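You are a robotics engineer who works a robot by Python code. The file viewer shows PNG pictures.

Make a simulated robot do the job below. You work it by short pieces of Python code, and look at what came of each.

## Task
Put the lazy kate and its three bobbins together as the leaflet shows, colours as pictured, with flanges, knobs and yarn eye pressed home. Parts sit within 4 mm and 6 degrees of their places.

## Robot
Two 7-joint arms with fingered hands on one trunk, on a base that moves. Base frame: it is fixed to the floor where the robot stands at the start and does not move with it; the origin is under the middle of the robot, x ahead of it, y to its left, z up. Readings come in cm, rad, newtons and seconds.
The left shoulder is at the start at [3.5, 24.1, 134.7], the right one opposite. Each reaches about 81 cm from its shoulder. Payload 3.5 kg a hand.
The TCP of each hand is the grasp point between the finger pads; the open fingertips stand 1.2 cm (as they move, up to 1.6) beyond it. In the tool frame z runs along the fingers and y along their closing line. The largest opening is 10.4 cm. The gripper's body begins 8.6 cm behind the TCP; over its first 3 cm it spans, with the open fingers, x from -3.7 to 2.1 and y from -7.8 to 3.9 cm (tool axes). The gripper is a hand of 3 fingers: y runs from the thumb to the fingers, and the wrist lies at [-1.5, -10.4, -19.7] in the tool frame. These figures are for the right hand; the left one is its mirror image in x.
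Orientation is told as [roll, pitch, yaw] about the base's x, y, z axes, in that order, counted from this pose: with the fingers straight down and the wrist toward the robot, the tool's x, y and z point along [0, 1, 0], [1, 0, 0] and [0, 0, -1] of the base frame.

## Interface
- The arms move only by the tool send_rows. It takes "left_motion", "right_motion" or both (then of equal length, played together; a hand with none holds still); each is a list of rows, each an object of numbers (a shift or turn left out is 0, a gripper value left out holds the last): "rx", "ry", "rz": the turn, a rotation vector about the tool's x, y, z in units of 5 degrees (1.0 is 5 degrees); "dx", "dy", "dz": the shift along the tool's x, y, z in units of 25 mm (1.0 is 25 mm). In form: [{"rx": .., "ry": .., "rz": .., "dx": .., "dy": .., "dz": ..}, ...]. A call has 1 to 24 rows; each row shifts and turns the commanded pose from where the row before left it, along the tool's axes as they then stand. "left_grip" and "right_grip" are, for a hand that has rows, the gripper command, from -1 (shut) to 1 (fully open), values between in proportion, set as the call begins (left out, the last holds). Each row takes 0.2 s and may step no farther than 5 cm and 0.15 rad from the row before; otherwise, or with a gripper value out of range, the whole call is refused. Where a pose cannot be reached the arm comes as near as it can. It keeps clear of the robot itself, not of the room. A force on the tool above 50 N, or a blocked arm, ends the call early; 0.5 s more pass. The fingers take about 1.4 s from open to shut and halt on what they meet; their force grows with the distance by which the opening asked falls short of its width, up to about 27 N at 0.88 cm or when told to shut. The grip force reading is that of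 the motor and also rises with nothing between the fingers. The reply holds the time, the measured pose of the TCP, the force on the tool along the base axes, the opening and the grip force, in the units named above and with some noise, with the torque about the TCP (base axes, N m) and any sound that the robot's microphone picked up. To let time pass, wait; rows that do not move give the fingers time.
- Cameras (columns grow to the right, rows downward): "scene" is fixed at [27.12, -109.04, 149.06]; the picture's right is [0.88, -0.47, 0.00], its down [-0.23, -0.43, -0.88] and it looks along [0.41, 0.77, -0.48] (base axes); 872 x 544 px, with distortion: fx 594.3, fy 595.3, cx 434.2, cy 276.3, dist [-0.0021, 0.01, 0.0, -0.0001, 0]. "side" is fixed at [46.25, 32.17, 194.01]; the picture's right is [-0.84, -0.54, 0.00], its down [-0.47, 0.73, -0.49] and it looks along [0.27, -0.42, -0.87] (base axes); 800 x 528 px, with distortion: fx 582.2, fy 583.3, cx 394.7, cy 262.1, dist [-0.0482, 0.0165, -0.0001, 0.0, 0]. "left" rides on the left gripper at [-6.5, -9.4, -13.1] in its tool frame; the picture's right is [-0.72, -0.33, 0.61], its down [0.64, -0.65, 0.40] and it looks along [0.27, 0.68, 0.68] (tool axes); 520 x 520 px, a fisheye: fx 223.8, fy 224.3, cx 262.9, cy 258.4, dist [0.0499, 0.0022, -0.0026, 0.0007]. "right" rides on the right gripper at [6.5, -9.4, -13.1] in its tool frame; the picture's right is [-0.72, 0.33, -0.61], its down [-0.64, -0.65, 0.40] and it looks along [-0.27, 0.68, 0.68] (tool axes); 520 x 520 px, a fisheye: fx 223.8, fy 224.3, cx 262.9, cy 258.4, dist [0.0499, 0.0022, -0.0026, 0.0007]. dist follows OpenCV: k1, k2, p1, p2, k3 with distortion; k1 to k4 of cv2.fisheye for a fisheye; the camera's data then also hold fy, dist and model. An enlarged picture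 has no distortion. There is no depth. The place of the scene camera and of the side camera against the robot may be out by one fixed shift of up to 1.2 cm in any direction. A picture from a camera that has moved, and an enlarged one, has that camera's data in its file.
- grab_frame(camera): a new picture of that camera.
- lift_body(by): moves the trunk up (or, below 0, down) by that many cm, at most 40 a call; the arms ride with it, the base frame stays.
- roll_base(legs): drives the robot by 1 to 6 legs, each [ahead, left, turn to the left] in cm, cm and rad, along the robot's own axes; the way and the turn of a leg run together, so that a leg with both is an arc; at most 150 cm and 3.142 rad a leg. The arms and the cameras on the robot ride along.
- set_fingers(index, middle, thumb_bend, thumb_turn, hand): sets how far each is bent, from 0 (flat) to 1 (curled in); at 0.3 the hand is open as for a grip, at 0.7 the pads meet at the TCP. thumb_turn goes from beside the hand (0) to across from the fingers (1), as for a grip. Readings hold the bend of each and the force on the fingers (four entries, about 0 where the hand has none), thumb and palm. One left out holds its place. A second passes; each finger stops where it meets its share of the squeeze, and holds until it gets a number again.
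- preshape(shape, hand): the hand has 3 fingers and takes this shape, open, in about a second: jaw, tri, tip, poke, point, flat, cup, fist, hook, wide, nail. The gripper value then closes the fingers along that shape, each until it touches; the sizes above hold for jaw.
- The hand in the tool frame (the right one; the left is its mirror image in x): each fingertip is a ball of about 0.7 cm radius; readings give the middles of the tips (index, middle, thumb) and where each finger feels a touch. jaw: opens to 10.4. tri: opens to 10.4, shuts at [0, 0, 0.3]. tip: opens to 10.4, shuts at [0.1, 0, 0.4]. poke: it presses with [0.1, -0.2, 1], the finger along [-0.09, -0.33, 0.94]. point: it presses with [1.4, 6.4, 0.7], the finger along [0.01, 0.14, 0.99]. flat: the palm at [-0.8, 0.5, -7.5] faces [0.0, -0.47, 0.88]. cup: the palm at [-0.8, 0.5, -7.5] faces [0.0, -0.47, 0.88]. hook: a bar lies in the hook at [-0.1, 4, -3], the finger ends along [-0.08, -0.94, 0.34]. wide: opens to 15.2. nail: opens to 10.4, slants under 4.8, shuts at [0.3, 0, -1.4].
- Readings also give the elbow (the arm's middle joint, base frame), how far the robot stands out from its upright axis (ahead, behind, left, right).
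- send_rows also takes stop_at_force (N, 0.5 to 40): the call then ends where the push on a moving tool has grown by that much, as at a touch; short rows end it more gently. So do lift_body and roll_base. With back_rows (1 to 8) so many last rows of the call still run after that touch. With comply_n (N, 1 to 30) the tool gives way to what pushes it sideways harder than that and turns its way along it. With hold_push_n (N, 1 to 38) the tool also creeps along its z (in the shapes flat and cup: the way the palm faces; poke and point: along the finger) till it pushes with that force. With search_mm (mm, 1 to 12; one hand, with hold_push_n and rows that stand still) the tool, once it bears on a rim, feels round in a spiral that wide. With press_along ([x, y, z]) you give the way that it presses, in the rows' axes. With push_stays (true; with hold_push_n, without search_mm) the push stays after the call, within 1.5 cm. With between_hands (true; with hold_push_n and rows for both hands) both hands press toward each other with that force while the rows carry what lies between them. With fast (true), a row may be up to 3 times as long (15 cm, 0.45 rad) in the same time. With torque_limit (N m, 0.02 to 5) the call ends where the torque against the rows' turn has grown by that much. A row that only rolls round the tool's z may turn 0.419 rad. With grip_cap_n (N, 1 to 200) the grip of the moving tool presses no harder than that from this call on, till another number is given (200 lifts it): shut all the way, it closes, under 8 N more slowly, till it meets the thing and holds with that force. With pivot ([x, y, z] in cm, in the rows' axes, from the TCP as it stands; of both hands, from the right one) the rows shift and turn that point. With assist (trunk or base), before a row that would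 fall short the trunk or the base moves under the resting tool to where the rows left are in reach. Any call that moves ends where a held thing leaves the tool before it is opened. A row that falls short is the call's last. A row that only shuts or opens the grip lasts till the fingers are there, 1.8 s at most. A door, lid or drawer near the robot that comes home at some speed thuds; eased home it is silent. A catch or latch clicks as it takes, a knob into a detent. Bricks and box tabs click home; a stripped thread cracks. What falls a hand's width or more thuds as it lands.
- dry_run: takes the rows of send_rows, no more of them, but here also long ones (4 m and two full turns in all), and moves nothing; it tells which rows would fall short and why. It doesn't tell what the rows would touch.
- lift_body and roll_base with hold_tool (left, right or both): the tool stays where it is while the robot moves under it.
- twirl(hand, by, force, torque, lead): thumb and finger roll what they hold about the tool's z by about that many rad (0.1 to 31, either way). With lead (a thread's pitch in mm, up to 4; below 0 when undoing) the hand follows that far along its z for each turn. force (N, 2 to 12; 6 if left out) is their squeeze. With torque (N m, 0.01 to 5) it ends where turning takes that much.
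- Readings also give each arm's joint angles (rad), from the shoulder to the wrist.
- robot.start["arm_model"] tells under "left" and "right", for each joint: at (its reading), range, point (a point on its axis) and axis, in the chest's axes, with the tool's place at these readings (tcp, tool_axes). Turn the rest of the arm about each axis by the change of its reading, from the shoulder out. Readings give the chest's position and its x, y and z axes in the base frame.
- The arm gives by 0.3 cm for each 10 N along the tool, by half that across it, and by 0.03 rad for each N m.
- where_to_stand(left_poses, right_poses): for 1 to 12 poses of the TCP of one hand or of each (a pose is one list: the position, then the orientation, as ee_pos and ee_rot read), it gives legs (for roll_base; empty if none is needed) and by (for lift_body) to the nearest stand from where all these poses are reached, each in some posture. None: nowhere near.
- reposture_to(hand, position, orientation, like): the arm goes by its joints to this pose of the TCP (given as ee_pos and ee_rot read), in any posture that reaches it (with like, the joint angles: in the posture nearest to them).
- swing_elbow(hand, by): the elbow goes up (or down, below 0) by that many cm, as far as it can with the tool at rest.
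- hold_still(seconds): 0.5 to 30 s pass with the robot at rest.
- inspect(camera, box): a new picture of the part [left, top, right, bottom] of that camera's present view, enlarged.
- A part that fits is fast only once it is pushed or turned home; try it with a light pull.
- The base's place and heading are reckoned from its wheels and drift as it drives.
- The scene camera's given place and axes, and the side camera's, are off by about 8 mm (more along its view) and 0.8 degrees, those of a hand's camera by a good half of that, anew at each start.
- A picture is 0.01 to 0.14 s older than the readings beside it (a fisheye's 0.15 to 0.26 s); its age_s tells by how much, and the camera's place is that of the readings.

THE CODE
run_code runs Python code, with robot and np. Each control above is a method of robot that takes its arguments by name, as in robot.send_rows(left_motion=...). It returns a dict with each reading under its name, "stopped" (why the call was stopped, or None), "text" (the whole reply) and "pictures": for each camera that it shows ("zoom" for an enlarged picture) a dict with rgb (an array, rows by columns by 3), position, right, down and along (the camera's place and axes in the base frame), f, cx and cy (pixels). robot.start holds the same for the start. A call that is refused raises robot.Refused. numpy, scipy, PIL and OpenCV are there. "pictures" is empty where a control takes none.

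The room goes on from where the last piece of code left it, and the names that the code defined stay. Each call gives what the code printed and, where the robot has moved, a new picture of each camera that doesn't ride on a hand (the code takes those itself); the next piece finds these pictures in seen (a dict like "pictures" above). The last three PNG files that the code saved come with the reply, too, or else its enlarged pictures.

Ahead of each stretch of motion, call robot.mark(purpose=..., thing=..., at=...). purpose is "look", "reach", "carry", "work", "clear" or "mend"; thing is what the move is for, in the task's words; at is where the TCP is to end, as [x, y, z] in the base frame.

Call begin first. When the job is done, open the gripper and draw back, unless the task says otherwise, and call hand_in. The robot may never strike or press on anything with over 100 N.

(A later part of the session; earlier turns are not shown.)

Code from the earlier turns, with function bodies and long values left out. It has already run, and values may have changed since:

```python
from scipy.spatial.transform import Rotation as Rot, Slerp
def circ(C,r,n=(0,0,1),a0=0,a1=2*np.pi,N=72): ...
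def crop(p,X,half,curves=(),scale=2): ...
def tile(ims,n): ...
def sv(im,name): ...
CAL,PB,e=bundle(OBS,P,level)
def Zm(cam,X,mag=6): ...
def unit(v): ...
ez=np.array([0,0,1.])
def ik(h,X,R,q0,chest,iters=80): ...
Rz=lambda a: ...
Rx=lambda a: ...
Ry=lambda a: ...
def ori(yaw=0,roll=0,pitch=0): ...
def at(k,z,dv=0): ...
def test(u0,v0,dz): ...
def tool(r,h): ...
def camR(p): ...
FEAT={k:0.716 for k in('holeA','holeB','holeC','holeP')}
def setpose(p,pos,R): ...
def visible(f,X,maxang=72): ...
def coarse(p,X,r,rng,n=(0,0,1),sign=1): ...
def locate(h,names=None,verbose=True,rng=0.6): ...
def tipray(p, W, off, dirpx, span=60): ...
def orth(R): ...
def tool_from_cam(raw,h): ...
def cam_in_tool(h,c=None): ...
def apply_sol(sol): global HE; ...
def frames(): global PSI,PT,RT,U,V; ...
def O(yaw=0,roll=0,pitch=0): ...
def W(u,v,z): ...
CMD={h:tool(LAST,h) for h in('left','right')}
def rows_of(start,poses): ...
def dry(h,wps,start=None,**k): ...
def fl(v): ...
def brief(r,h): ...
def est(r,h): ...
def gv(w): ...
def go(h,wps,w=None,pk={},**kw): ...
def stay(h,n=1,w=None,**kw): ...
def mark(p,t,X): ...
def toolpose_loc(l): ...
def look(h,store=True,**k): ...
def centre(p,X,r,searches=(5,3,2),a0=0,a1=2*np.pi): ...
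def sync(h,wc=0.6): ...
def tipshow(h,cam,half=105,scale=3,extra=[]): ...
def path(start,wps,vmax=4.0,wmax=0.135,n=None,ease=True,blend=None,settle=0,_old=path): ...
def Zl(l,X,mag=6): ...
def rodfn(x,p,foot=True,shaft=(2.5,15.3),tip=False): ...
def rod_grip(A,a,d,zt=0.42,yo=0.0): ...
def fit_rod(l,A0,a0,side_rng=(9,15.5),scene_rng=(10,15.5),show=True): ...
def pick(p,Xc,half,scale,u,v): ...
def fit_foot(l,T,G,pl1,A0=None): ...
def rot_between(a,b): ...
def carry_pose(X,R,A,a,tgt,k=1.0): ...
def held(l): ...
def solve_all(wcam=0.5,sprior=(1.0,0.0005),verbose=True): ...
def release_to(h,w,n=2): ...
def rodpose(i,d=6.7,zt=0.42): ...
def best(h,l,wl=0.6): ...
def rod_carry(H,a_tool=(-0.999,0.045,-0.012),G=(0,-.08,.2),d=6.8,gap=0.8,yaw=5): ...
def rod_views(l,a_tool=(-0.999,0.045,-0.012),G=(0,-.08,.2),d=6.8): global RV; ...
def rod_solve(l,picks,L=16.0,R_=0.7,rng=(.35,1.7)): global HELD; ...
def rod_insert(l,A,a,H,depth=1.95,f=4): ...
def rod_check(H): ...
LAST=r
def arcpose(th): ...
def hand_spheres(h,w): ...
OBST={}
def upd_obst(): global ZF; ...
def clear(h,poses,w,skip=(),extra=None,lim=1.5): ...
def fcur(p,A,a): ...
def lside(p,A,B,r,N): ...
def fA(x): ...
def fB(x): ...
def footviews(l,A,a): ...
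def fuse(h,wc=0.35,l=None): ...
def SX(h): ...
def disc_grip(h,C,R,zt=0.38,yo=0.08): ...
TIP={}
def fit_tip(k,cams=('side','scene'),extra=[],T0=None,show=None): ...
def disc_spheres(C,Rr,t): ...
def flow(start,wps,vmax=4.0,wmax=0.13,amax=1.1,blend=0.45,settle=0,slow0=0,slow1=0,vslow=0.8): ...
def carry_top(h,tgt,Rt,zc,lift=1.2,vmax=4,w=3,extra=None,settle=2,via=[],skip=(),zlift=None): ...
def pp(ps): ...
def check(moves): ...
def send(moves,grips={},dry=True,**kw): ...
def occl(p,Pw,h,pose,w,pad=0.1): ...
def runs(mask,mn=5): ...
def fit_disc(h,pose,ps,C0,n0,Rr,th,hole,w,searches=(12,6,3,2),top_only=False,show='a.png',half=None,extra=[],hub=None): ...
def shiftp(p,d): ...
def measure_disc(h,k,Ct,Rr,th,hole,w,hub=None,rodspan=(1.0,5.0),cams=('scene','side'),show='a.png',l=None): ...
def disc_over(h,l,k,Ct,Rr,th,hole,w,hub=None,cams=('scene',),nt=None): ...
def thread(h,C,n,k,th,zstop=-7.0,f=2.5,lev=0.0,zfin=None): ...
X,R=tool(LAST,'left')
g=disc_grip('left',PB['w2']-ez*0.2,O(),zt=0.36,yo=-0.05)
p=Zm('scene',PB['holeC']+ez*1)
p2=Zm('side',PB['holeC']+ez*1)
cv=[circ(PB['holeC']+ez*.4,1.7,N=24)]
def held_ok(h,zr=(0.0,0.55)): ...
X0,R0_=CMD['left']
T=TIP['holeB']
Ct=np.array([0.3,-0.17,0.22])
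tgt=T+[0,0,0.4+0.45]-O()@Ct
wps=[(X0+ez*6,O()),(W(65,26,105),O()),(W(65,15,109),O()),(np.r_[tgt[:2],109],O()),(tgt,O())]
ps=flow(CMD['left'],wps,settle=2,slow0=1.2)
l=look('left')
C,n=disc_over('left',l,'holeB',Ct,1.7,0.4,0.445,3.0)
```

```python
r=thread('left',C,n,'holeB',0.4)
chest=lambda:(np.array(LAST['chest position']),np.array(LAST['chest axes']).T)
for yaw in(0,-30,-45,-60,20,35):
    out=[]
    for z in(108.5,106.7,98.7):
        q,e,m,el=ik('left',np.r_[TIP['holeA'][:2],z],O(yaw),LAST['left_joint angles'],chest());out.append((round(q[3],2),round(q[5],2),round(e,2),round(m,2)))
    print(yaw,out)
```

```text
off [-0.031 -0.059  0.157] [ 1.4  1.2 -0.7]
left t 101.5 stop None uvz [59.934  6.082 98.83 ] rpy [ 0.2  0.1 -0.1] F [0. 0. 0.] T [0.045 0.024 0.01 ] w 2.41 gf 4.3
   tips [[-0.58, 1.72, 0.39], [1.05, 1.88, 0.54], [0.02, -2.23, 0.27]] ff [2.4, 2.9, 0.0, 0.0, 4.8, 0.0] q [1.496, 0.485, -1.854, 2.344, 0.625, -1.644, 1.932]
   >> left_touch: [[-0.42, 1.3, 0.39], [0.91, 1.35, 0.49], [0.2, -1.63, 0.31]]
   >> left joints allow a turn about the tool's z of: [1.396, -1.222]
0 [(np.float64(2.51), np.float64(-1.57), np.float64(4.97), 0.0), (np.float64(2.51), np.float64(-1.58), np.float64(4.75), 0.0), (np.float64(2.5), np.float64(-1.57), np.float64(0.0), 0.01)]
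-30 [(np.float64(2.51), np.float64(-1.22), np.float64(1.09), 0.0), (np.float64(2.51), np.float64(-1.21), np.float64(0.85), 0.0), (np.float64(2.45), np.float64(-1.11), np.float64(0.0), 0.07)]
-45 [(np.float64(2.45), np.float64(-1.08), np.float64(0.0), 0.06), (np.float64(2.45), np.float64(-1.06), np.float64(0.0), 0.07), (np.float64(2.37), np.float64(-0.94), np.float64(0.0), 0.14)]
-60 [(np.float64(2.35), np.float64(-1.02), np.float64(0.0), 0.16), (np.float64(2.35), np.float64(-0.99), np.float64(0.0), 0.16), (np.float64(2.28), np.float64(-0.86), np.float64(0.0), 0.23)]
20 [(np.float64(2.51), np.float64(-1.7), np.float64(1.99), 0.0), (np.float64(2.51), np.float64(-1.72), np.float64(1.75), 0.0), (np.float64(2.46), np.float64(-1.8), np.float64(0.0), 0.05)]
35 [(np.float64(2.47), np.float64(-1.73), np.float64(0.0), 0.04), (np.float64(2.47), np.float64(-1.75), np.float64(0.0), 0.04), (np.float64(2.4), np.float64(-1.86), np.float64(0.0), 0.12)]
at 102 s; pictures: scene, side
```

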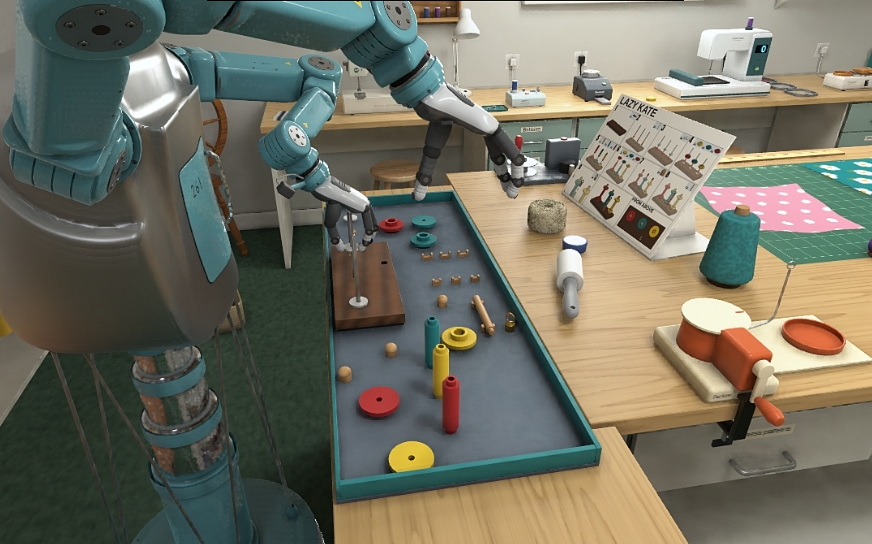

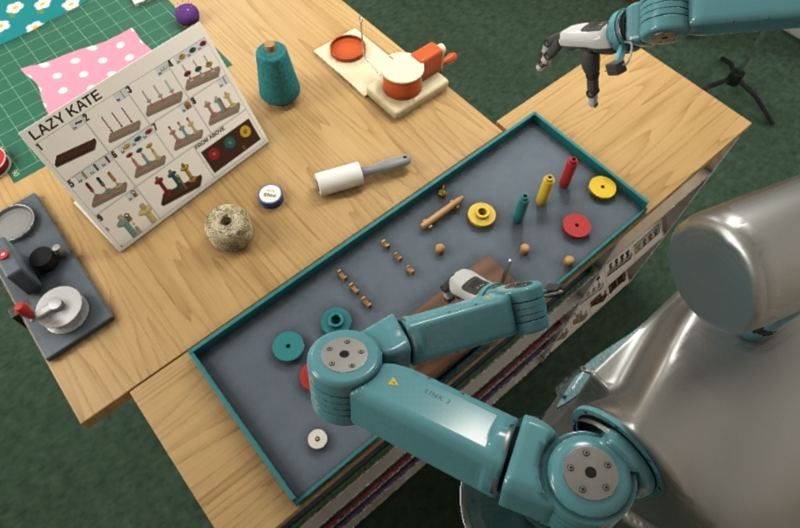

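```python
fuse('left');X0,R0_=CMD['left']
mark('clear','washer',X0+ez*10)
r=stay('left',1,w=4.6)
Rg=O(-50);g=disc_grip('left',PB['w1']-ez*0.2,Rg,zt=0.36,yo=-0.08)
wps=[(np.r_[X0[:2],108.8],R0_),(W(65,16,109),O(-12)),(W(63,32,103),O(-38)),(g+[0,0,6],Rg),(g+[0,0,2.0],Rg)]
ps=flow(CMD['left'],wps,settle=2);clear('left',ps,4.6);pp(ps)
mark('reach','washer',g)
r=send({'left':ps})
l=look('left')
Hh=PB['holeB'];p=Zm('scene',Hh+ez*1);p2=Zm('side',Hh+ez*1)
cv=[circ(Hh+ez*.4,1.7,N=24)]
sv(tile([crop(p,Hh,120,cv,2),crop(p2,Hh,120,cv,2),tipshow('left','left',240,1)],3),'a.png')
```

```text
off [-0.055 -0.12  -0.163] [ 1.   0.5 -0.4]
left t 102.9 stop None uvz [59.922  5.985 98.58 ] rpy [ 0.2  0.1 -0.1] F [ 1.222 -0.562  0.1  ] T [-0.003  0.01   0.01 ] w 4.49 gf 0.0
   tips [[-0.7, 2.99, 0.4], [1.08, 2.98, 0.38], [0.0, -3.09, 0.32]] ff [0.1, 0.0, 0.0, 0.0, 0.0, 0.0] q [1.496, 0.485, -1.854, 2.342, 0.625, -1.642, 1.93]
   >> left_mean force: [0.0, 0.01, 0.05]
   >> right_mean force: [0.14, -0.04, -0.07]
   >> left joints allow a turn about the tool's z of: [1.396, -1.222]
clearance left {'w1': (1.47, 18, [-0.0, -3.1, 0.3]), 'rodB': (0.98, 0, [0.7, 1.6, -8.6])}
[60.   6.1 99.3] [ 60.    6.1 100.9] [ 60.    6.1 103.5] [ 60.1   6.3 106.2] [ 60.6   7.4 107.9] [ 61.6   9.3 108.8] [ 63.1  12.3 108.9] [ 64.3  16.  108.6] [ 64.5  19.7 107.6] [ 64.1  23.3 106.3] [ 63.6  26.9 104.9] [ 63.1  30.4 103.4] [ 62.4  33.7 101.4] [61.6 36.5 99.2] [61.  38.6 97.5] [60.6 39.8 95.8] [60.5 40.1 93.9] [60.5 40.1 92.7] [60.5 40.1 92.2] [60.5 40.1 92.2] [60.5 40.1 92.2]
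   off [-0.009 -0.004 -0.057] [-2.  -6.9  2.7]
left t 107.2 stop None uvz [60.512 40.063 92.14 ] rpy [  0.2  -0.3 -49.8] F [-0.895 -0.488  0.4  ] T [0.001 0.032 0.01 ] w 4.5 gf 0.0
   tips [[-0.58, 3.01, 0.35], [1.08, 2.98, 0.38], [0.0, -3.09, 0.32]] ff [0.0, 0.0, 0.0, 0.1, 0.0, 0.0] q [1.332, 1.546, -1.845, 1.787, 2.112, -0.545, -1.1]
   >> left_mean force: [0.16, -0.41, 0.11]
   >> right_mean force: [-0.36, -0.17, -0.16]
   >> left joints allow a turn about the tool's z of: [2.618, -0.175]
left located ['holeP', 'w1', 'yelU'] [0.251 0.036 0.013] shift [-0.228  0.066  0.269] rot [-0.001 -0.004  0.01 ]
 cam-based TCP [60.298 40.014 92.506]  minus reading [-0.214 -0.048  0.366] [11.2 -7.9 -6.7]  minus given [-0.157  0.033  0.328] [ 6.5 -7.1 -4.3]  minus CMD [-0.223 -0.053  0.308] [  9.2 -14.9  -4. ]
at 107 s; pictures: scene, side, a.png
```

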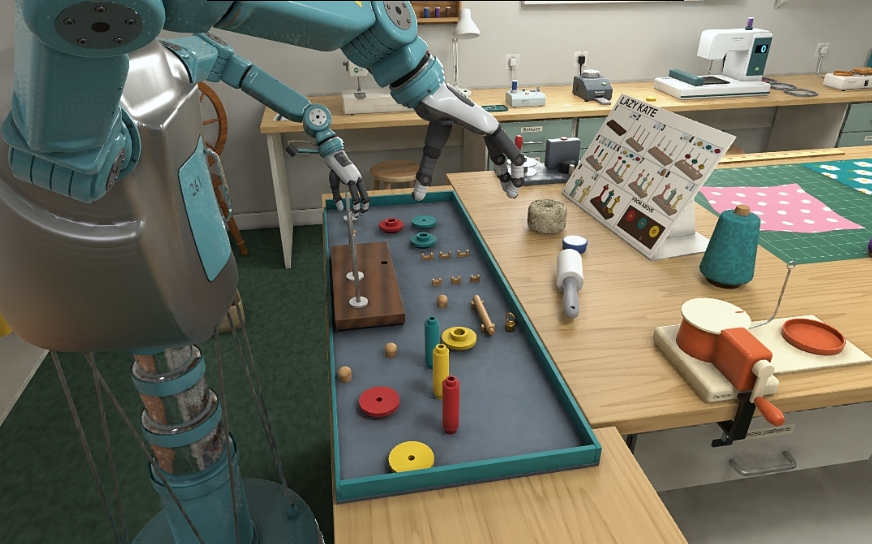

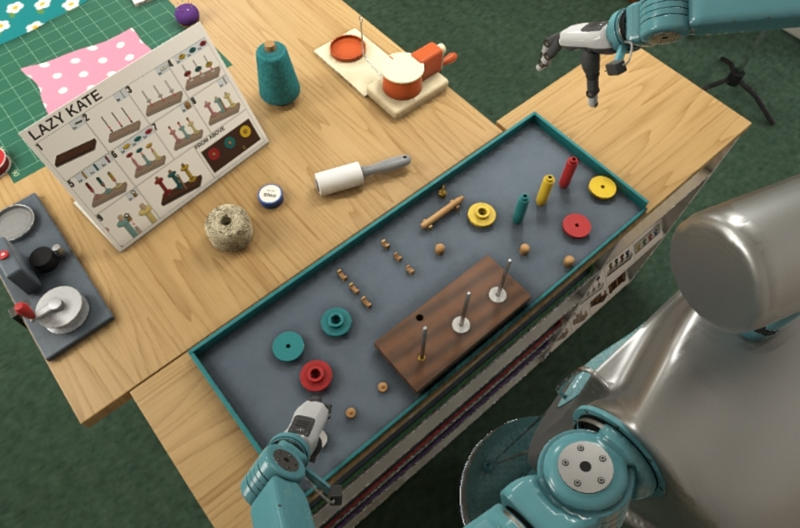

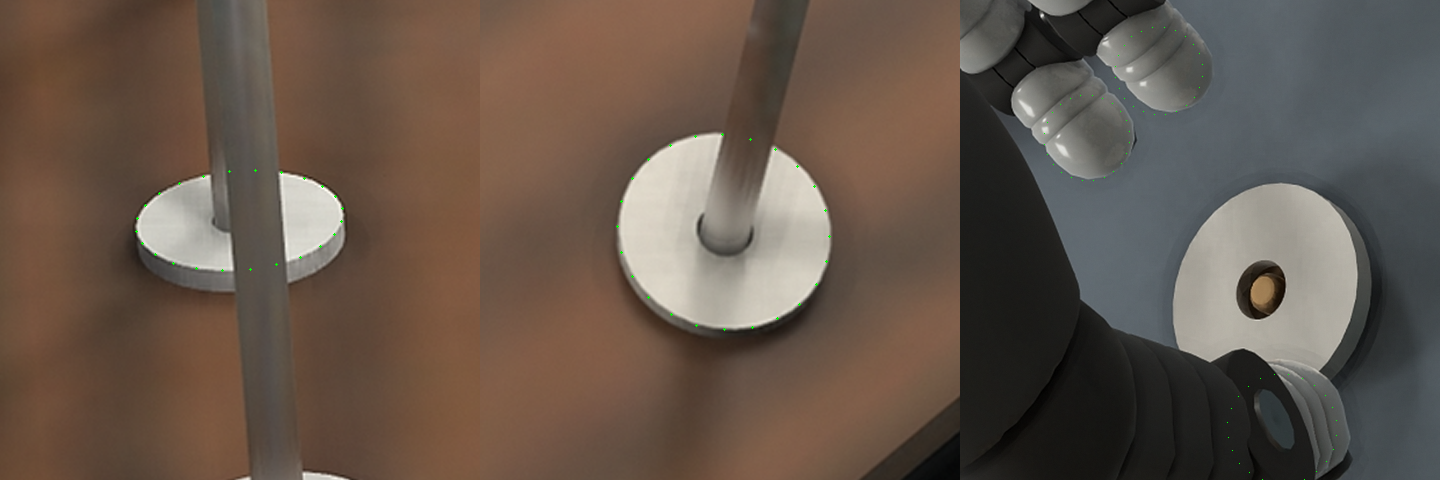

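```python
_loc=locate
def locate(h,names=None,verbose=True,rng=0.45):
    names=list(names or FEAT)
    for _ in range(3):
        l=_loc(h,names,verbose,rng)
        if l is None: return None
        e=[np.linalg.norm(np.cross(PB[k]-l['pos'],l['R']@d)) for k,d in l['ob']]
        if max(e)<0.04: return l
        names=[k for k,d in l['ob']];names.pop(int(np.argmax(e)))
    return None
fuse('left')
r=go('left',[(g,Rg)],pk=dict(vmax=1.5))
r=stay('left',1,w=0,grip_cap_n=7);held_ok('left')
FEAT.pop('w1');OBST.pop('w1')
fuse('left');X0,R0_=CMD['left'];T=TIP['holeA']
Ct=np.array([0.35,-0.15,0.22]);tgt=T+[0,0,0.4+0.45]-Rg@Ct
wps=[(X0+ez*6,Rg),(W(61,30,108.5),Rg),(np.r_[tgt[:2],108.8],Rg),(tgt,Rg)]
ps=flow(CMD['left'],wps,settle=2,slow0=1.2);clear('left',ps,3.4,extra=disc_spheres(Ct+[0,0,.2],1.7,.2));pp(ps)
mark('carry','washer',tgt-ez*7)
r=send({'left':ps})
l=look('left')
C,n=disc_over('left',l,'holeA',Ct,1.7,0.4,0.445,3.0)
```

```text
off [-0.091  0.023  0.073] [ 1.3 -1.5 -0.3]
left t 108.2 stop None uvz [60.431 40.09  90.27 ] rpy [  0.1   0.  -50. ] F [0.174 0.787 0.7  ] T [ 0.015 -0.016 -0.04 ] w 4.5 gf 0.1
   tips [[-0.58, 3.01, 0.35], [1.08, 2.98, 0.38], [0.0, -3.09, 0.32]] ff [0.0, 0.0, 0.0, 0.1, 0.0, 0.0] q [1.292, 1.504, -1.859, 1.737, 2.168, -0.51, -1.166]
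   >> left joints allow a turn about the tool's z of: [2.618, -0.175]
   off [-0.085  0.003  0.023] [ 1.3 -1.5 -0.3]
left t 109.5 stop None uvz [60.437 40.07  90.22 ] rpy [  0.1   0.  -50. ] F [-0.477 -0.149 -0.7  ] T [ 0.013  0.025 -0.01 ] w 2.94 gf 5.0
   tips [[-0.61, 1.79, 0.29], [1.1, 2.01, 0.26], [0.0, -2.28, 0.21]] ff [2.7, 0.9, 0.0, 0.0, 3.2, 0.0] q [1.29, 1.503, -1.859, 1.737, 2.168, -0.508, -1.166]
   >> left_mean force: [0.0, -0.05, 0.21]
   >> left_touch: [[-0.39, 1.28, 0.4], [0.86, 1.41, 0.29], [0.35, -1.72, 0.35]]
   >> right_mean force: [-0.24, 0.13, 0.07]
   >> left joints allow a turn about the tool's z of: [2.618, -0.175]
clearance left {'rodA': (0.43, 14, [0.4, -0.2, 0.4]), 'floor': (0.55, 0, [1.1, 2.5, 0.4])}
[60.5 40.1 90.7] [60.5 40.1 91.6] [60.5 40.1 93.2] [60.5 39.7 95.9] [60.6 38.  98.8] [ 60.7  35.5 101.8] [ 60.8  32.9 104.9] [ 60.8  29.7 107.2] [ 60.6  25.9 108.4] [ 60.2  22.2 108.7] [ 59.9  19.3 108.7] [ 59.7  17.3 108.8] [ 59.6  16.3 108.4] [ 59.6  16.2 107.2] [ 59.6  16.2 106.7] [ 59.6  16.2 106.7] [ 59.6  16.2 106.7]
   off [0.303 0.211 0.093] [-5.5  1.9  1.7]
left t 113.0 stop None uvz [ 59.928  16.387 106.83 ] rpy [ -0.3  -0.2 -49.9] F [-0.047  0.823 -0.6  ] T [ 0.022 -0.004  0.03 ] w 2.4 gf 7.4
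   tips [[-0.61, 1.79, 0.39], [1.15, 1.94, 0.34], [0.07, -2.23, 0.24]] ff [3.9, 2.5, 0.1, 0.0, 5.3, 0.0] q [1.543, 1.227, -1.571, 2.412, 1.246, -0.922, 0.403]
   >> left_mean force: [-0.27, -0.14, -0.37]
   >> left_touch: [[-0.47, 1.2, 0.43], [0.9, 1.37, 0.37], [0.24, -1.66, 0.41]]
   >> right_mean force: [-0.28, -0.08, -0.08]
   >> left joints allow a turn about the tool's z of: [3.665, -0.175]
left located ['holeP', 'redU', 'yelU', 'tealU', 'redC', 'yelC', 'tealC'] [0.007 0.008 0.002 0.006 0.012 0.012 0.009] shift [ 0.033 -0.105  0.077] rot [ 0.002  0.001 -0.001]
 cam-based TCP [ 59.761  16.307 106.784]  minus reading [-0.167 -0.08  -0.046] [-1.6  1.4 -1.4]  minus given [ 0.054 -0.13   0.081] [-2.4  0.5 -0.6]  minus CMD [0.135 0.131 0.047] [-7.1  3.3  0.3]
disc top [ 59.979  16.672 106.404] normal [-0.018  0.019  1.   ] (0.25, 138, 0.93) in tool [ 0.405 -0.14   0.377] [-0.008 -0.023 -1.   ]
top-tip [0.182 0.156 0.737]
at 113 s; pictures: scene, side, a.png
```

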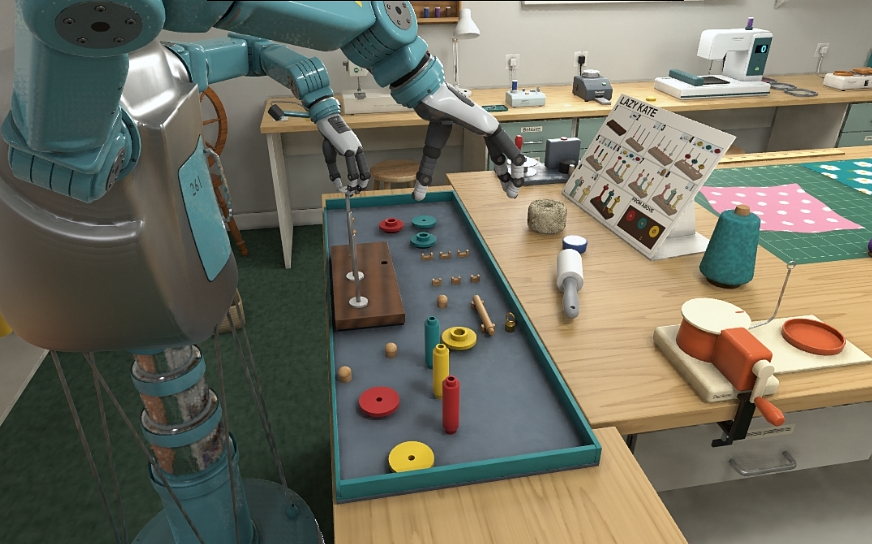

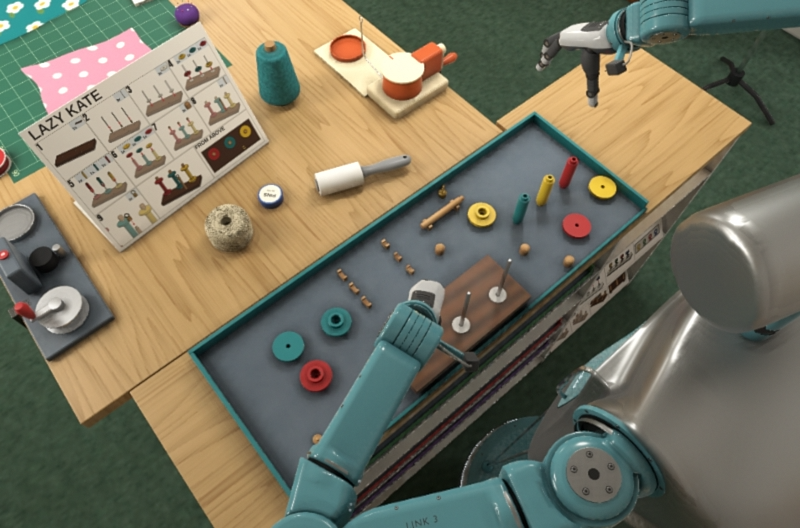

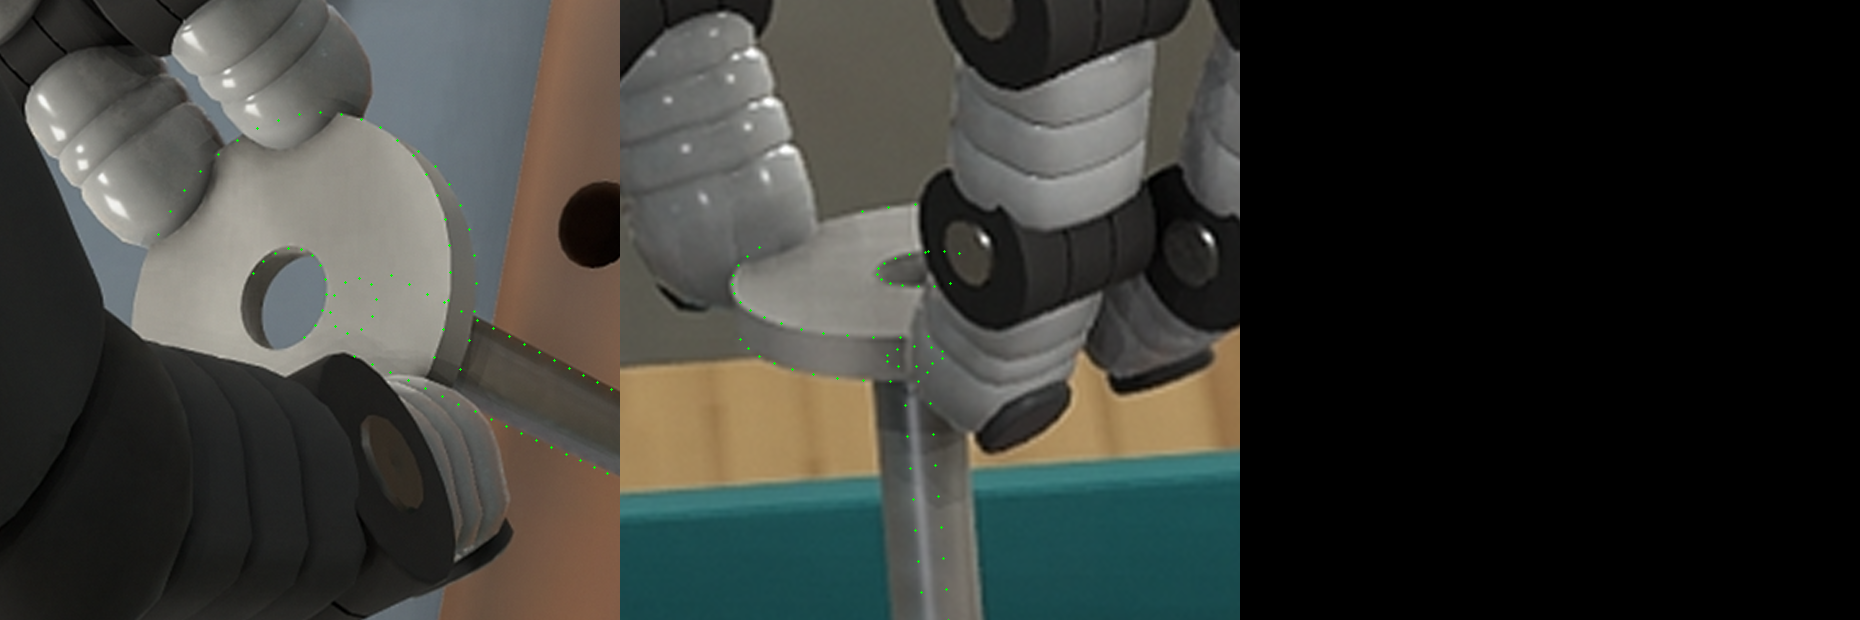

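```python
r=thread('left',C,n,'holeA',0.4)
assert not r['stopped'];held_ok('left')
fuse('left');X0,R0_=CMD['left']
mark('clear','washer',X0+ez*10)
r=stay('left',1,w=4.6)
Rg=O(-45);g=disc_grip('left',PB['redL']-ez*1.34,Rg,zt=0.33,yo=-0.08)
wps=[(np.r_[X0[:2],108.8],R0_),(W(66,27,107),Rg),(g+[0,0,7],Rg),(g+[0,0,2.2],Rg)]
ps=flow(CMD['left'],wps,settle=2);clear('left',ps,7.2);clear('left',[(g,Rg)],7.2);pp(ps)
mark('reach','red lower flange',g)
r=send({'left':ps},{'left':gv(7.2)})
l=look('left')
Hh=PB['holeA'];p=Zm('scene',Hh+ez*1);p2=Zm('side',Hh+ez*1)
cv=[circ(Hh+ez*.4,1.7,N=24)]
sv(tile([crop(p,Hh,120,cv,2),crop(p2,Hh,120,cv,2),tipshow('left','scene',240,1)],3),'a.png')
```

```text
off [ 0.183  0.234 -0.127] [ 0.1 -2.7  1.4]
left t 117.4 stop None uvz [59.789 16.396 98.54 ] rpy [ -0.3  -0.3 -49.9] F [-0.675 -0.524  0.2  ] T [-0.007 -0.013 -0.03 ] w 2.67 gf 5.0
   tips [[-0.59, 1.76, 0.43], [1.15, 1.94, 0.34], [0.07, -2.23, 0.24]] ff [2.3, 2.1, 0.1, 0.1, 3.8, 0.1] q [1.326, 1.192, -1.656, 2.342, 0.949, -0.778, 0.456]
   >> left_touch: [[-0.32, 1.31, 0.43], [0.89, 1.36, 0.38], [0.33, -1.7, 0.28]]
   >> left joints allow a turn about the tool's z of: [3.665, -2.094]
   off [ 0.102  0.063 -0.057] [1.4 0.2 0.5]
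left t 118.8 stop None uvz [59.773 16.381 98.55 ] rpy [ -0.3  -0.2 -49.9] F [ 1.074 -0.084  0.   ] T [-0.013  0.007  0.01 ] w 4.49 gf 0.2
   tips [[-0.57, 3.02, 0.49], [1.19, 3.03, 0.4], [0.1, -3.17, 0.28]] ff [0.1, 0.0, 0.0, 0.1, 0.0, 0.0] q [1.326, 1.192, -1.656, 2.342, 0.949, -0.778, 0.456]
   >> left_mean force: [0.02, -0.07, -0.11]
   >> right_mean force: [0.17, 0.02, 0.02]
   >> left joints allow a turn about the tool's z of: [3.665, -2.094]
clearance left {'rodA': (0.81, 0, [0.7, 1.6, -8.6])}
clearance left {'redL': (0.48, 0, [-0.0, -4.4, 0.2]), 'floor': (0.4, 0, [1.1, 4.3, 0.4])}
[59.7 16.3 99.2] [ 59.7  16.3 100.8] [ 59.7  16.3 103.5] [ 59.8  16.6 106.1] [ 60.4  17.5 107.7] [ 61.5  19.4 108.2] [ 63.2  22.2 107.8] [ 65.1  25.4 106.8] [ 66.8  28.2 104.7] [ 68.2  30.4 101.8] [69.3 32.3 99. ] [70.  33.3 96.4] [70.  33.4 94.3] [70.  33.4 93. ] [70.  33.4 92.5] [70.  33.4 92.5] [70.  33.4 92.5]
   off [-0.154 -0.062  0.027] [ 1.4 -0.  -3.6]
left t 122.4 stop None uvz [69.88  33.293 92.55 ] rpy [  0.1   0.1 -45.2] F [-0.531  0.358  0.2  ] T [-0.032  0.001  0.   ] w 7.17 gf 0.1
   tips [[-0.51, 4.27, 0.4], [1.09, 4.29, 0.4], [-0.05, -4.39, 0.29]] ff [0.0, 0.1, 0.0, 0.0, 0.0, 0.0] q [1.243, 1.241, -1.63, 1.655, 1.766, -0.564, -0.585]
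   >> left_mean force: [-0.18, -0.26, 0.26]
   >> right_mean force: [0.03, -0.23, -0.26]
   >> left joints allow a turn about the tool's z of: [2.618, 0.0]
locate: too few ['holeP']
at 122 s; pictures: scene, side, a.png
```

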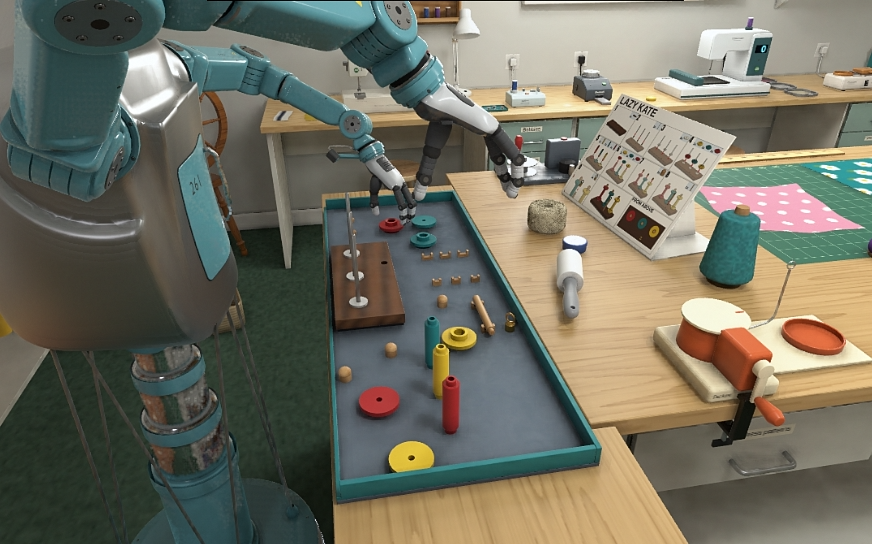

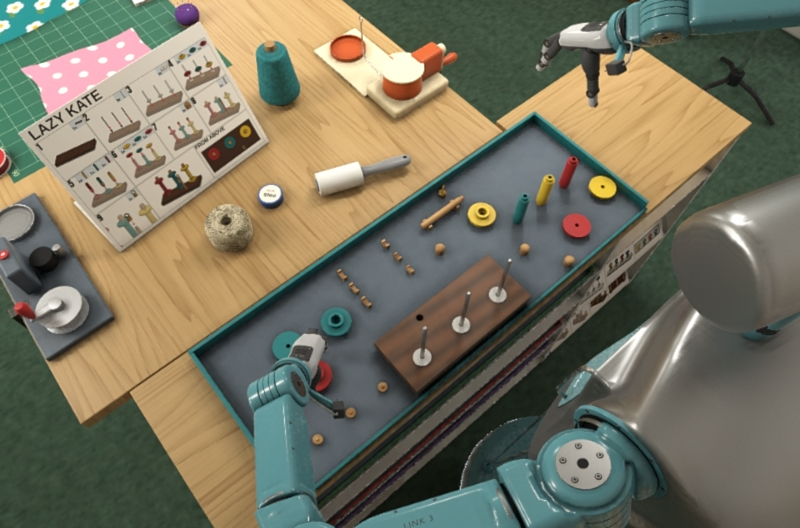

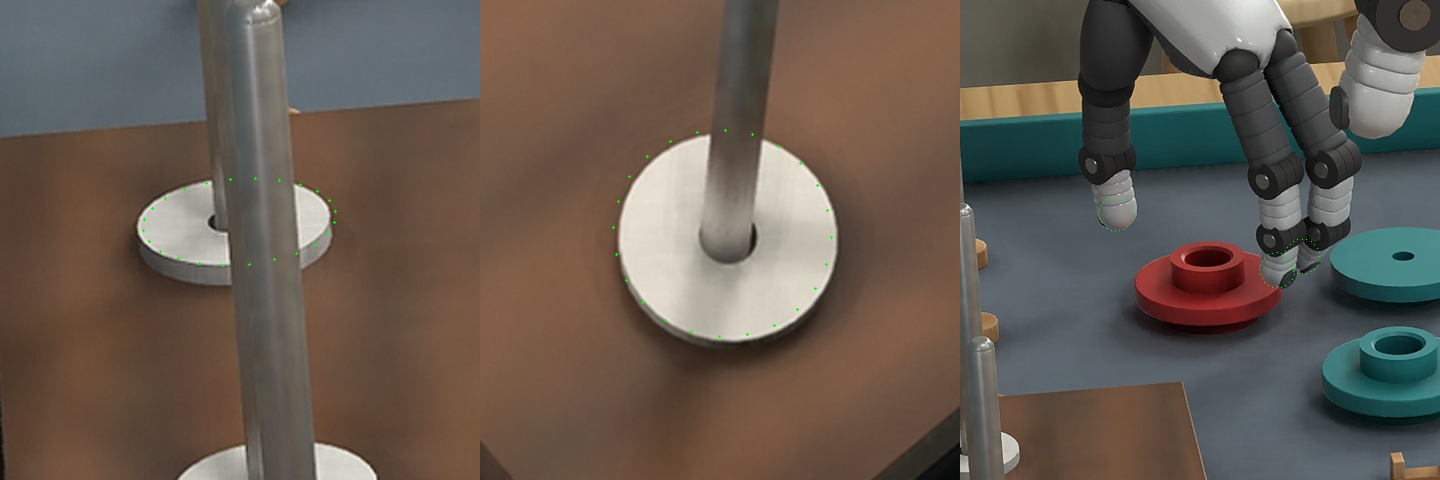

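```python
for k in('holeA','holeB','holeC'): fit_tip(k)
fuse('left')
r=go('left',[(g,Rg)],pk=dict(vmax=1.5))
r=stay('left',1,w=0,grip_cap_n=9);held_ok('left')
for k in('redL','redLhub'): OBST.pop(k)
fuse('left');X0,R0_=CMD['left'];T=TIP['holeC'];Rt=O(-20)
Ct=np.array([0.3,-0.1,0.0]);tgt=T+[0,0,1.5+0.45]-Rt@Ct
fl_sph=np.vstack([disc_spheres(Ct+[0,0,.35],3,.35),disc_spheres(Ct+[0,0,1.1],2,.4)])
wps=[(X0+ez*7,Rg),(W(68,20,108),O(-38)),(np.r_[tgt[:2],110],Rt),(tgt,Rt)]
ps=flow(CMD['left'],wps,settle=2,slow0=1.0);clear('left',ps,6,extra=fl_sph);pp(ps)
mark('carry','red lower flange',tgt-ez*9)
r=send({'left':ps})
l=look('left')
C,n=disc_over('left',l,'holeC',Ct,2.99,0.7,0,5.6,hub=(1.495,0.99))
```

```text
holeA tip [-0.056 -0.005 14.004] 0.3938076620143619 (0.16, 76, 1.0)
holeB tip [-0.04   0.042 14.002] 0.39598770226385066 (0.19, 73, 1.0)
holeC tip [ 0.006  0.073 13.981] 0.4008841955517831 (0.17, 73, 1.0)
   off [-0.192  0.062  0.037] [ 1.4 -0.  -3.6]
left t 123.5 stop None uvz [69.841 33.417 90.36 ] rpy [  0.1   0.1 -45.2] F [0.603 0.083 0.   ] T [-0.013  0.007 -0.01 ] w 7.17 gf 0.1
   tips [[-0.51, 4.27, 0.4], [1.09, 4.29, 0.4], [-0.05, -4.39, 0.29]] ff [0.0, 0.0, 0.2, 0.0, 0.0, 0.1] q [1.19, 1.213, -1.63, 1.609, 1.789, -0.52, -0.635]
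   >> left joints allow a turn about the tool's z of: [2.443, 0.0]
   off [-0.195  0.072  0.067] [ 0.   1.4 -1.6]
left t 124.8 stop None uvz [69.838 33.426 90.39 ] rpy [ -0.1   0.1 -45.1] F [-1.258  0.341 -0.5  ] T [-0.041 -0.002 -0.02 ] w 5.34 gf 8.7
   tips [[-0.62, 3.24, 0.4], [1.15, 3.3, 0.42], [0.05, -3.55, 0.32]] ff [0.6, 1.0, 0.0, 0.0, 1.8, 0.1] q [1.19, 1.213, -1.63, 1.611, 1.789, -0.52, -0.634]
   >> left_mean force: [0.19, 0.06, 0.26]
   >> left_touch: [[-0.34, 2.71, 0.37], [1.02, 2.66, 0.38], [0.09, -2.98, 0.24]]
   >> right_mean force: [-0.18, 0.29, 0.12]
   >> left joints allow a turn about the tool's z of: [2.443, 0.0]
clearance left {'rodC': (0.43, 18, [0.3, -0.1, 1.1]), 'floor': (0.34, 0, [0.1, 1.5, 1.1])}
[69.9 33.4 90.9] [69.9 33.4 91.8] [69.9 33.4 93.6] [69.8 33.  96.4] [69.6 31.5 98.8] [ 69.2  28.8 101. ] [ 68.8  25.7 103.4] [ 68.2  22.5 105.6] [ 67.4  19.1 107.2] [ 66.4  15.4 108.2] [ 65.2  11.7 108.7] [ 63.9   8.1 109. ] [ 62.6   4.4 109.3] [ 61.5   1.1 109.6] [ 60.7  -1.3 109.8] [ 60.1  -2.9 109.9] [ 59.9  -3.7 109.3] [ 59.9  -3.7 108.1] [ 59.9  -3.7 107.6] [ 59.9  -3.7 107.6] [ 59.9  -3.7 107.6]
   off [ 0.323 -0.134 -0.031] [ 3.  -6.4 -1.9]
left t 129.2 stop None uvz [ 60.18   -3.854 107.56 ] rpy [  0.3  -0.3 -20.1] F [0.562 1.222 0.3  ] T [-0.006  0.019  0.01 ] w 4.96 gf 8.6
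   tips [[-0.7, 3.08, 0.38], [1.1, 3.23, 0.41], [0.09, -3.48, 0.27]] ff [4.7, 4.2, 0.2, 0.1, 8.7, 0.0] q [1.604, 0.276, -1.6, 2.22, 0.867, -1.581, 1.597]
   >> left_mean force: [-0.07, 0.68, -0.47]
   >> left_touch: [[-0.36, 2.71, 0.35], [1.15, 2.67, 0.49], [0.14, -2.86, 0.28]]
   >> right_mean force: [-0.07, -0.12, -0.1]
   >> left joints allow a turn about the tool's z of: [4.189, -1.571]
left located ['holeP', 'redU', 'yelU', 'tealU', 'redC', 'yelC', 'tealC'] [0.002 0.008 0.005 0.004 0.004 0.001 0.011] shift [-0.01  -0.057  0.11 ] rot [ 0.002 -0.001 -0.001]
 cam-based TCP [ 59.983  -3.751 107.525]  minus reading [-0.197  0.103 -0.035] [-2.   0.1  0.3]  minus given [ 0.027 -0.081  0.123] [-1.7 -1.5  0. ]  minus CMD [ 0.126 -0.031 -0.066] [ 1.  -6.4 -1.6]
disc top [ 59.997  -3.269 107.441] normal [-0.006  0.01   1.   ] (0.28, 218, 0.82) in tool [ 0.457 -0.153  0.085] [ 0.01  -0.004 -1.   ]
top-tip [0.131 0.135 1.8  ]
at 129 s; pictures: scene, side, a.png
```

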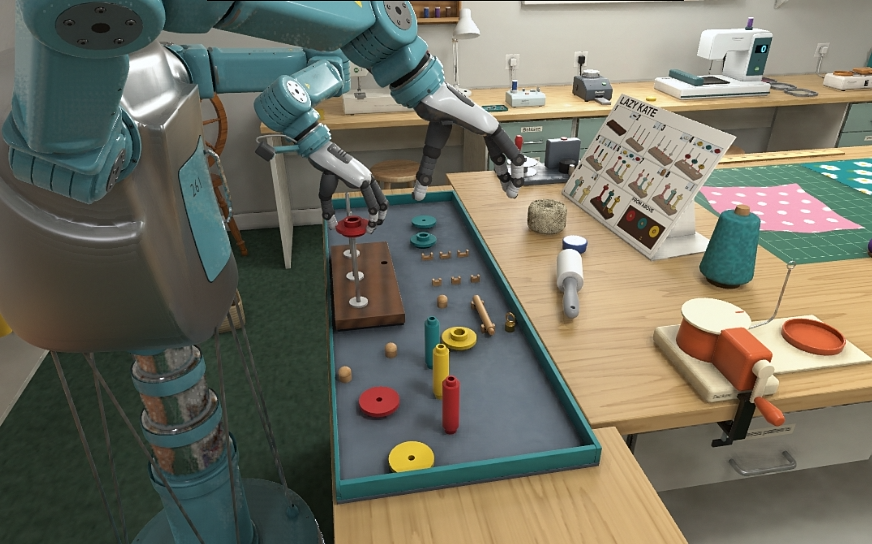

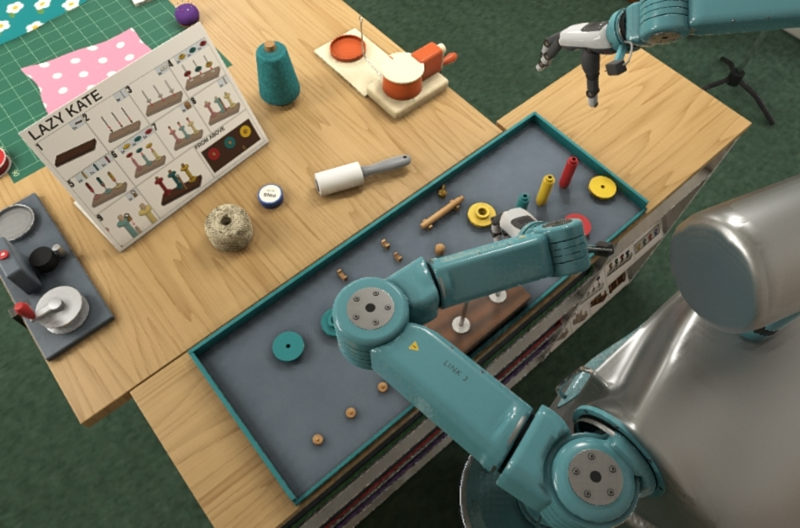

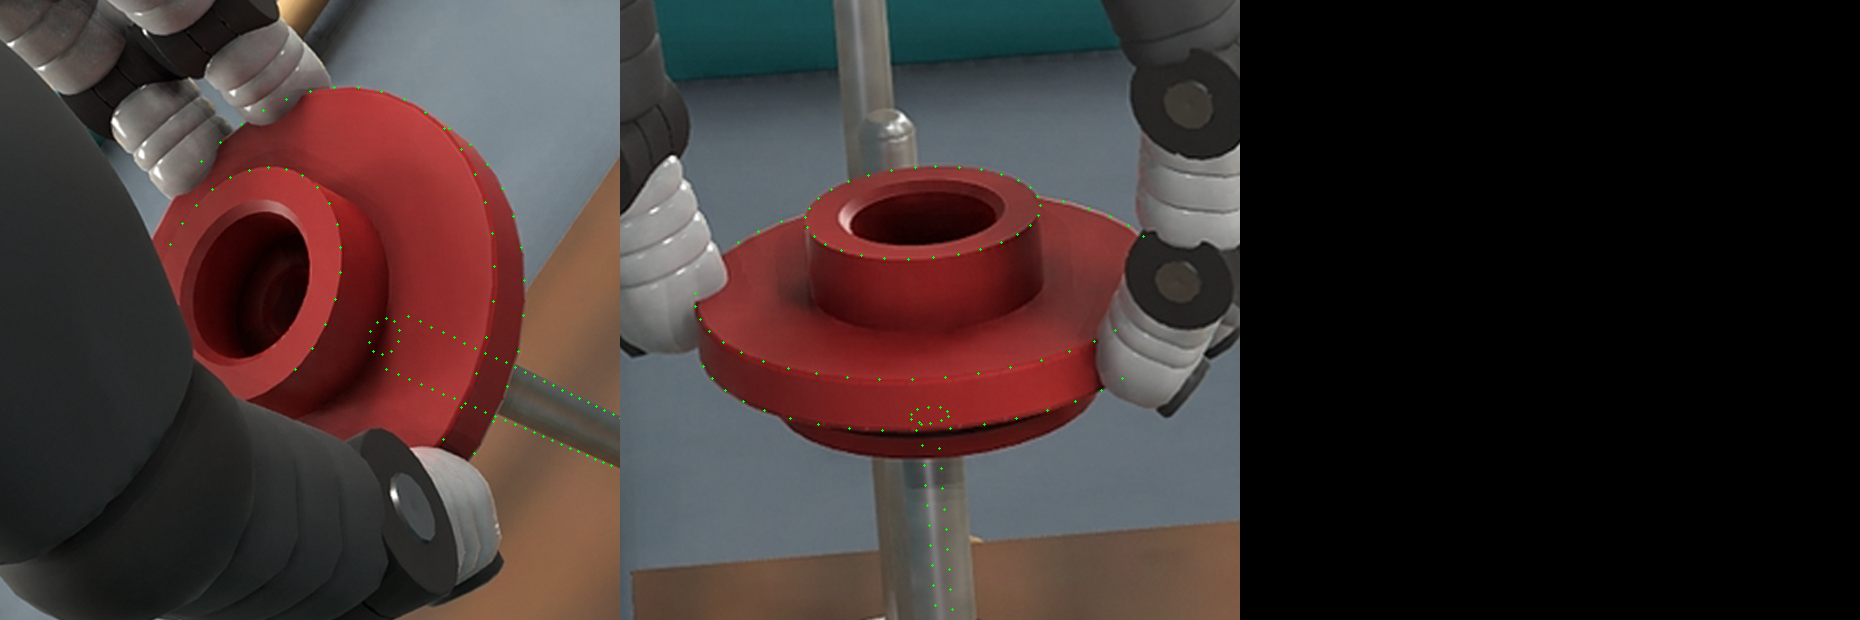

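```python
r=thread('left',C,n,'holeC',1.5,zstop=-7.1)
assert not r['stopped'];held_ok('left')
fuse('left');X0,R0_=CMD['left']
mark('clear','red lower flange',X0+ez*10)
r=stay('left',1,w=7.2)
PB['CL']=PB['holeC'].copy();OBST['flC']=('holeC',3,0,1.9)
Rg=O(-15);g=disc_grip('left',PB['tealL']-ez*1.34,Rg,zt=0.33,yo=-0.1)
wps=[(np.r_[X0[:2],108.5],R0_),(W(72,11,106),Rg),(g+[0,0,7],Rg),(g+[0,0,2.2],Rg)]
ps=flow(CMD['left'],wps,settle=1);clear('left',ps,7.2);clear('left',[(g,Rg)],7.2);pp(ps)
mark('reach','teal lower flange',g)
r=send({'left':ps})
def seatview(k,z,Rr,extra=[]):
    Hh=PB[k];cv=[circ(Hh+ez*z,Rr,N=30)]+extra
    return [crop(Zm(c,Hh+ez*z),Hh+ez*z,130,cv,2) for c in('scene','side')]
sv(tile(seatview('holeC',1.9,2.99,[circ(PB['holeC']+ez*2.89,1.495,N=20)])+[tipshow('left','scene',260,1)],3),'a.png')
```

```text
off [0.088 0.037 0.019] [ 0.4 -1.6 -0.3]
left t 134.0 stop None uvz [59.927 -3.881 98.56 ] rpy [  0.2  -0.4 -20.1] F [-0.352 -0.214  0.2  ] T [ 0.024 -0.045  0.01 ] w 4.96 gf 9.4
   tips [[-0.7, 3.08, 0.38], [1.11, 3.2, 0.38], [0.01, -3.49, 0.33]] ff [4.8, 4.0, 0.0, 0.1, 8.3, 0.0] q [1.445, 0.262, -1.798, 2.145, 0.604, -1.48, 1.649]
   >> left_touch: [[-0.35, 2.69, 0.31], [0.93, 2.62, 0.38], [0.14, -2.89, 0.34]]
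   >> left joints allow a turn about the tool's z of: [1.047, -1.571]
   off [-0.034  0.022  0.034] [-0.1 -0.7 -0.2]
left t 135.2 stop None uvz [59.902 -3.867 98.59 ] rpy [  0.2  -0.4 -20.1] F [-0.382 -0.119  0.5  ] T [ 0.015 -0.016  0.   ] w 7.42 gf 0.2
   tips [[-0.62, 4.22, 0.36], [1.12, 4.25, 0.39], [0.0, -4.42, 0.34]] ff [0.0, 0.0, 0.0, 0.2, 0.1, 0.0] q [1.445, 0.264, -1.798, 2.147, 0.604, -1.48, 1.649]
   >> left_mean force: [-0.23, -0.23, -0.27]
   >> right_mean force: [0.04, -0.2, -0.05]
   >> left joints allow a turn about the tool's z of: [1.047, -1.571]
clearance left {'rodC': (0.87, 0, [0.7, 1.6, -8.6])}
clearance left {'tealL': (0.46, 0, [-0.0, -4.4, 0.2]), 'rodA': (1.43, 0, [1.5, -6.5, -15.0]), 'floor': (0.39, 0, [1.1, 4.3, 0.4])}
[59.9 -3.9 99.1] [ 59.9  -3.9 100.8] [ 59.9  -3.9 103.4] [ 60.1  -3.6 106.1] [ 60.9  -2.7 107.5] [ 62.4  -0.9 108. ] [ 64.5   1.7 107.6] [ 66.9   4.7 107.1] [ 69.3   7.8 106.4] [ 71.3  10.9 105.3] [ 72.9  14.1 103.7] [ 74.2  17.3 101.8] [75.2 20.2 99.8] [76.  22.5 98.2] [76.4 23.7 96.4] [76.5 23.8 94.3] [76.5 23.8 93. ] [76.5 23.8 92.5] [76.5 23.8 92.5]
   off [-0.186 -0.083 -0.212] [ 0.3  5.1 -0.2]
left t 139.1 stop None uvz [76.267 23.751 92.3  ] rpy [ -0.1   0.3 -15. ] F [ 1.008 -0.21   0.4  ] T [ 0.019  0.006 -0.01 ] w 7.47 gf 0.2
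   tips [[-0.62, 4.22, 0.36], [1.12, 4.25, 0.39], [0.0, -4.42, 0.34]] ff [0.1, 0.0, 0.0, 0.0, 0.1, 0.0] q [1.33, 0.941, -1.71, 1.719, 0.806, -0.726, 0.881]
   >> left joints allow a turn about the tool's z of: [0.349, -2.618]
at 139 s; pictures: scene, side, a.png
```

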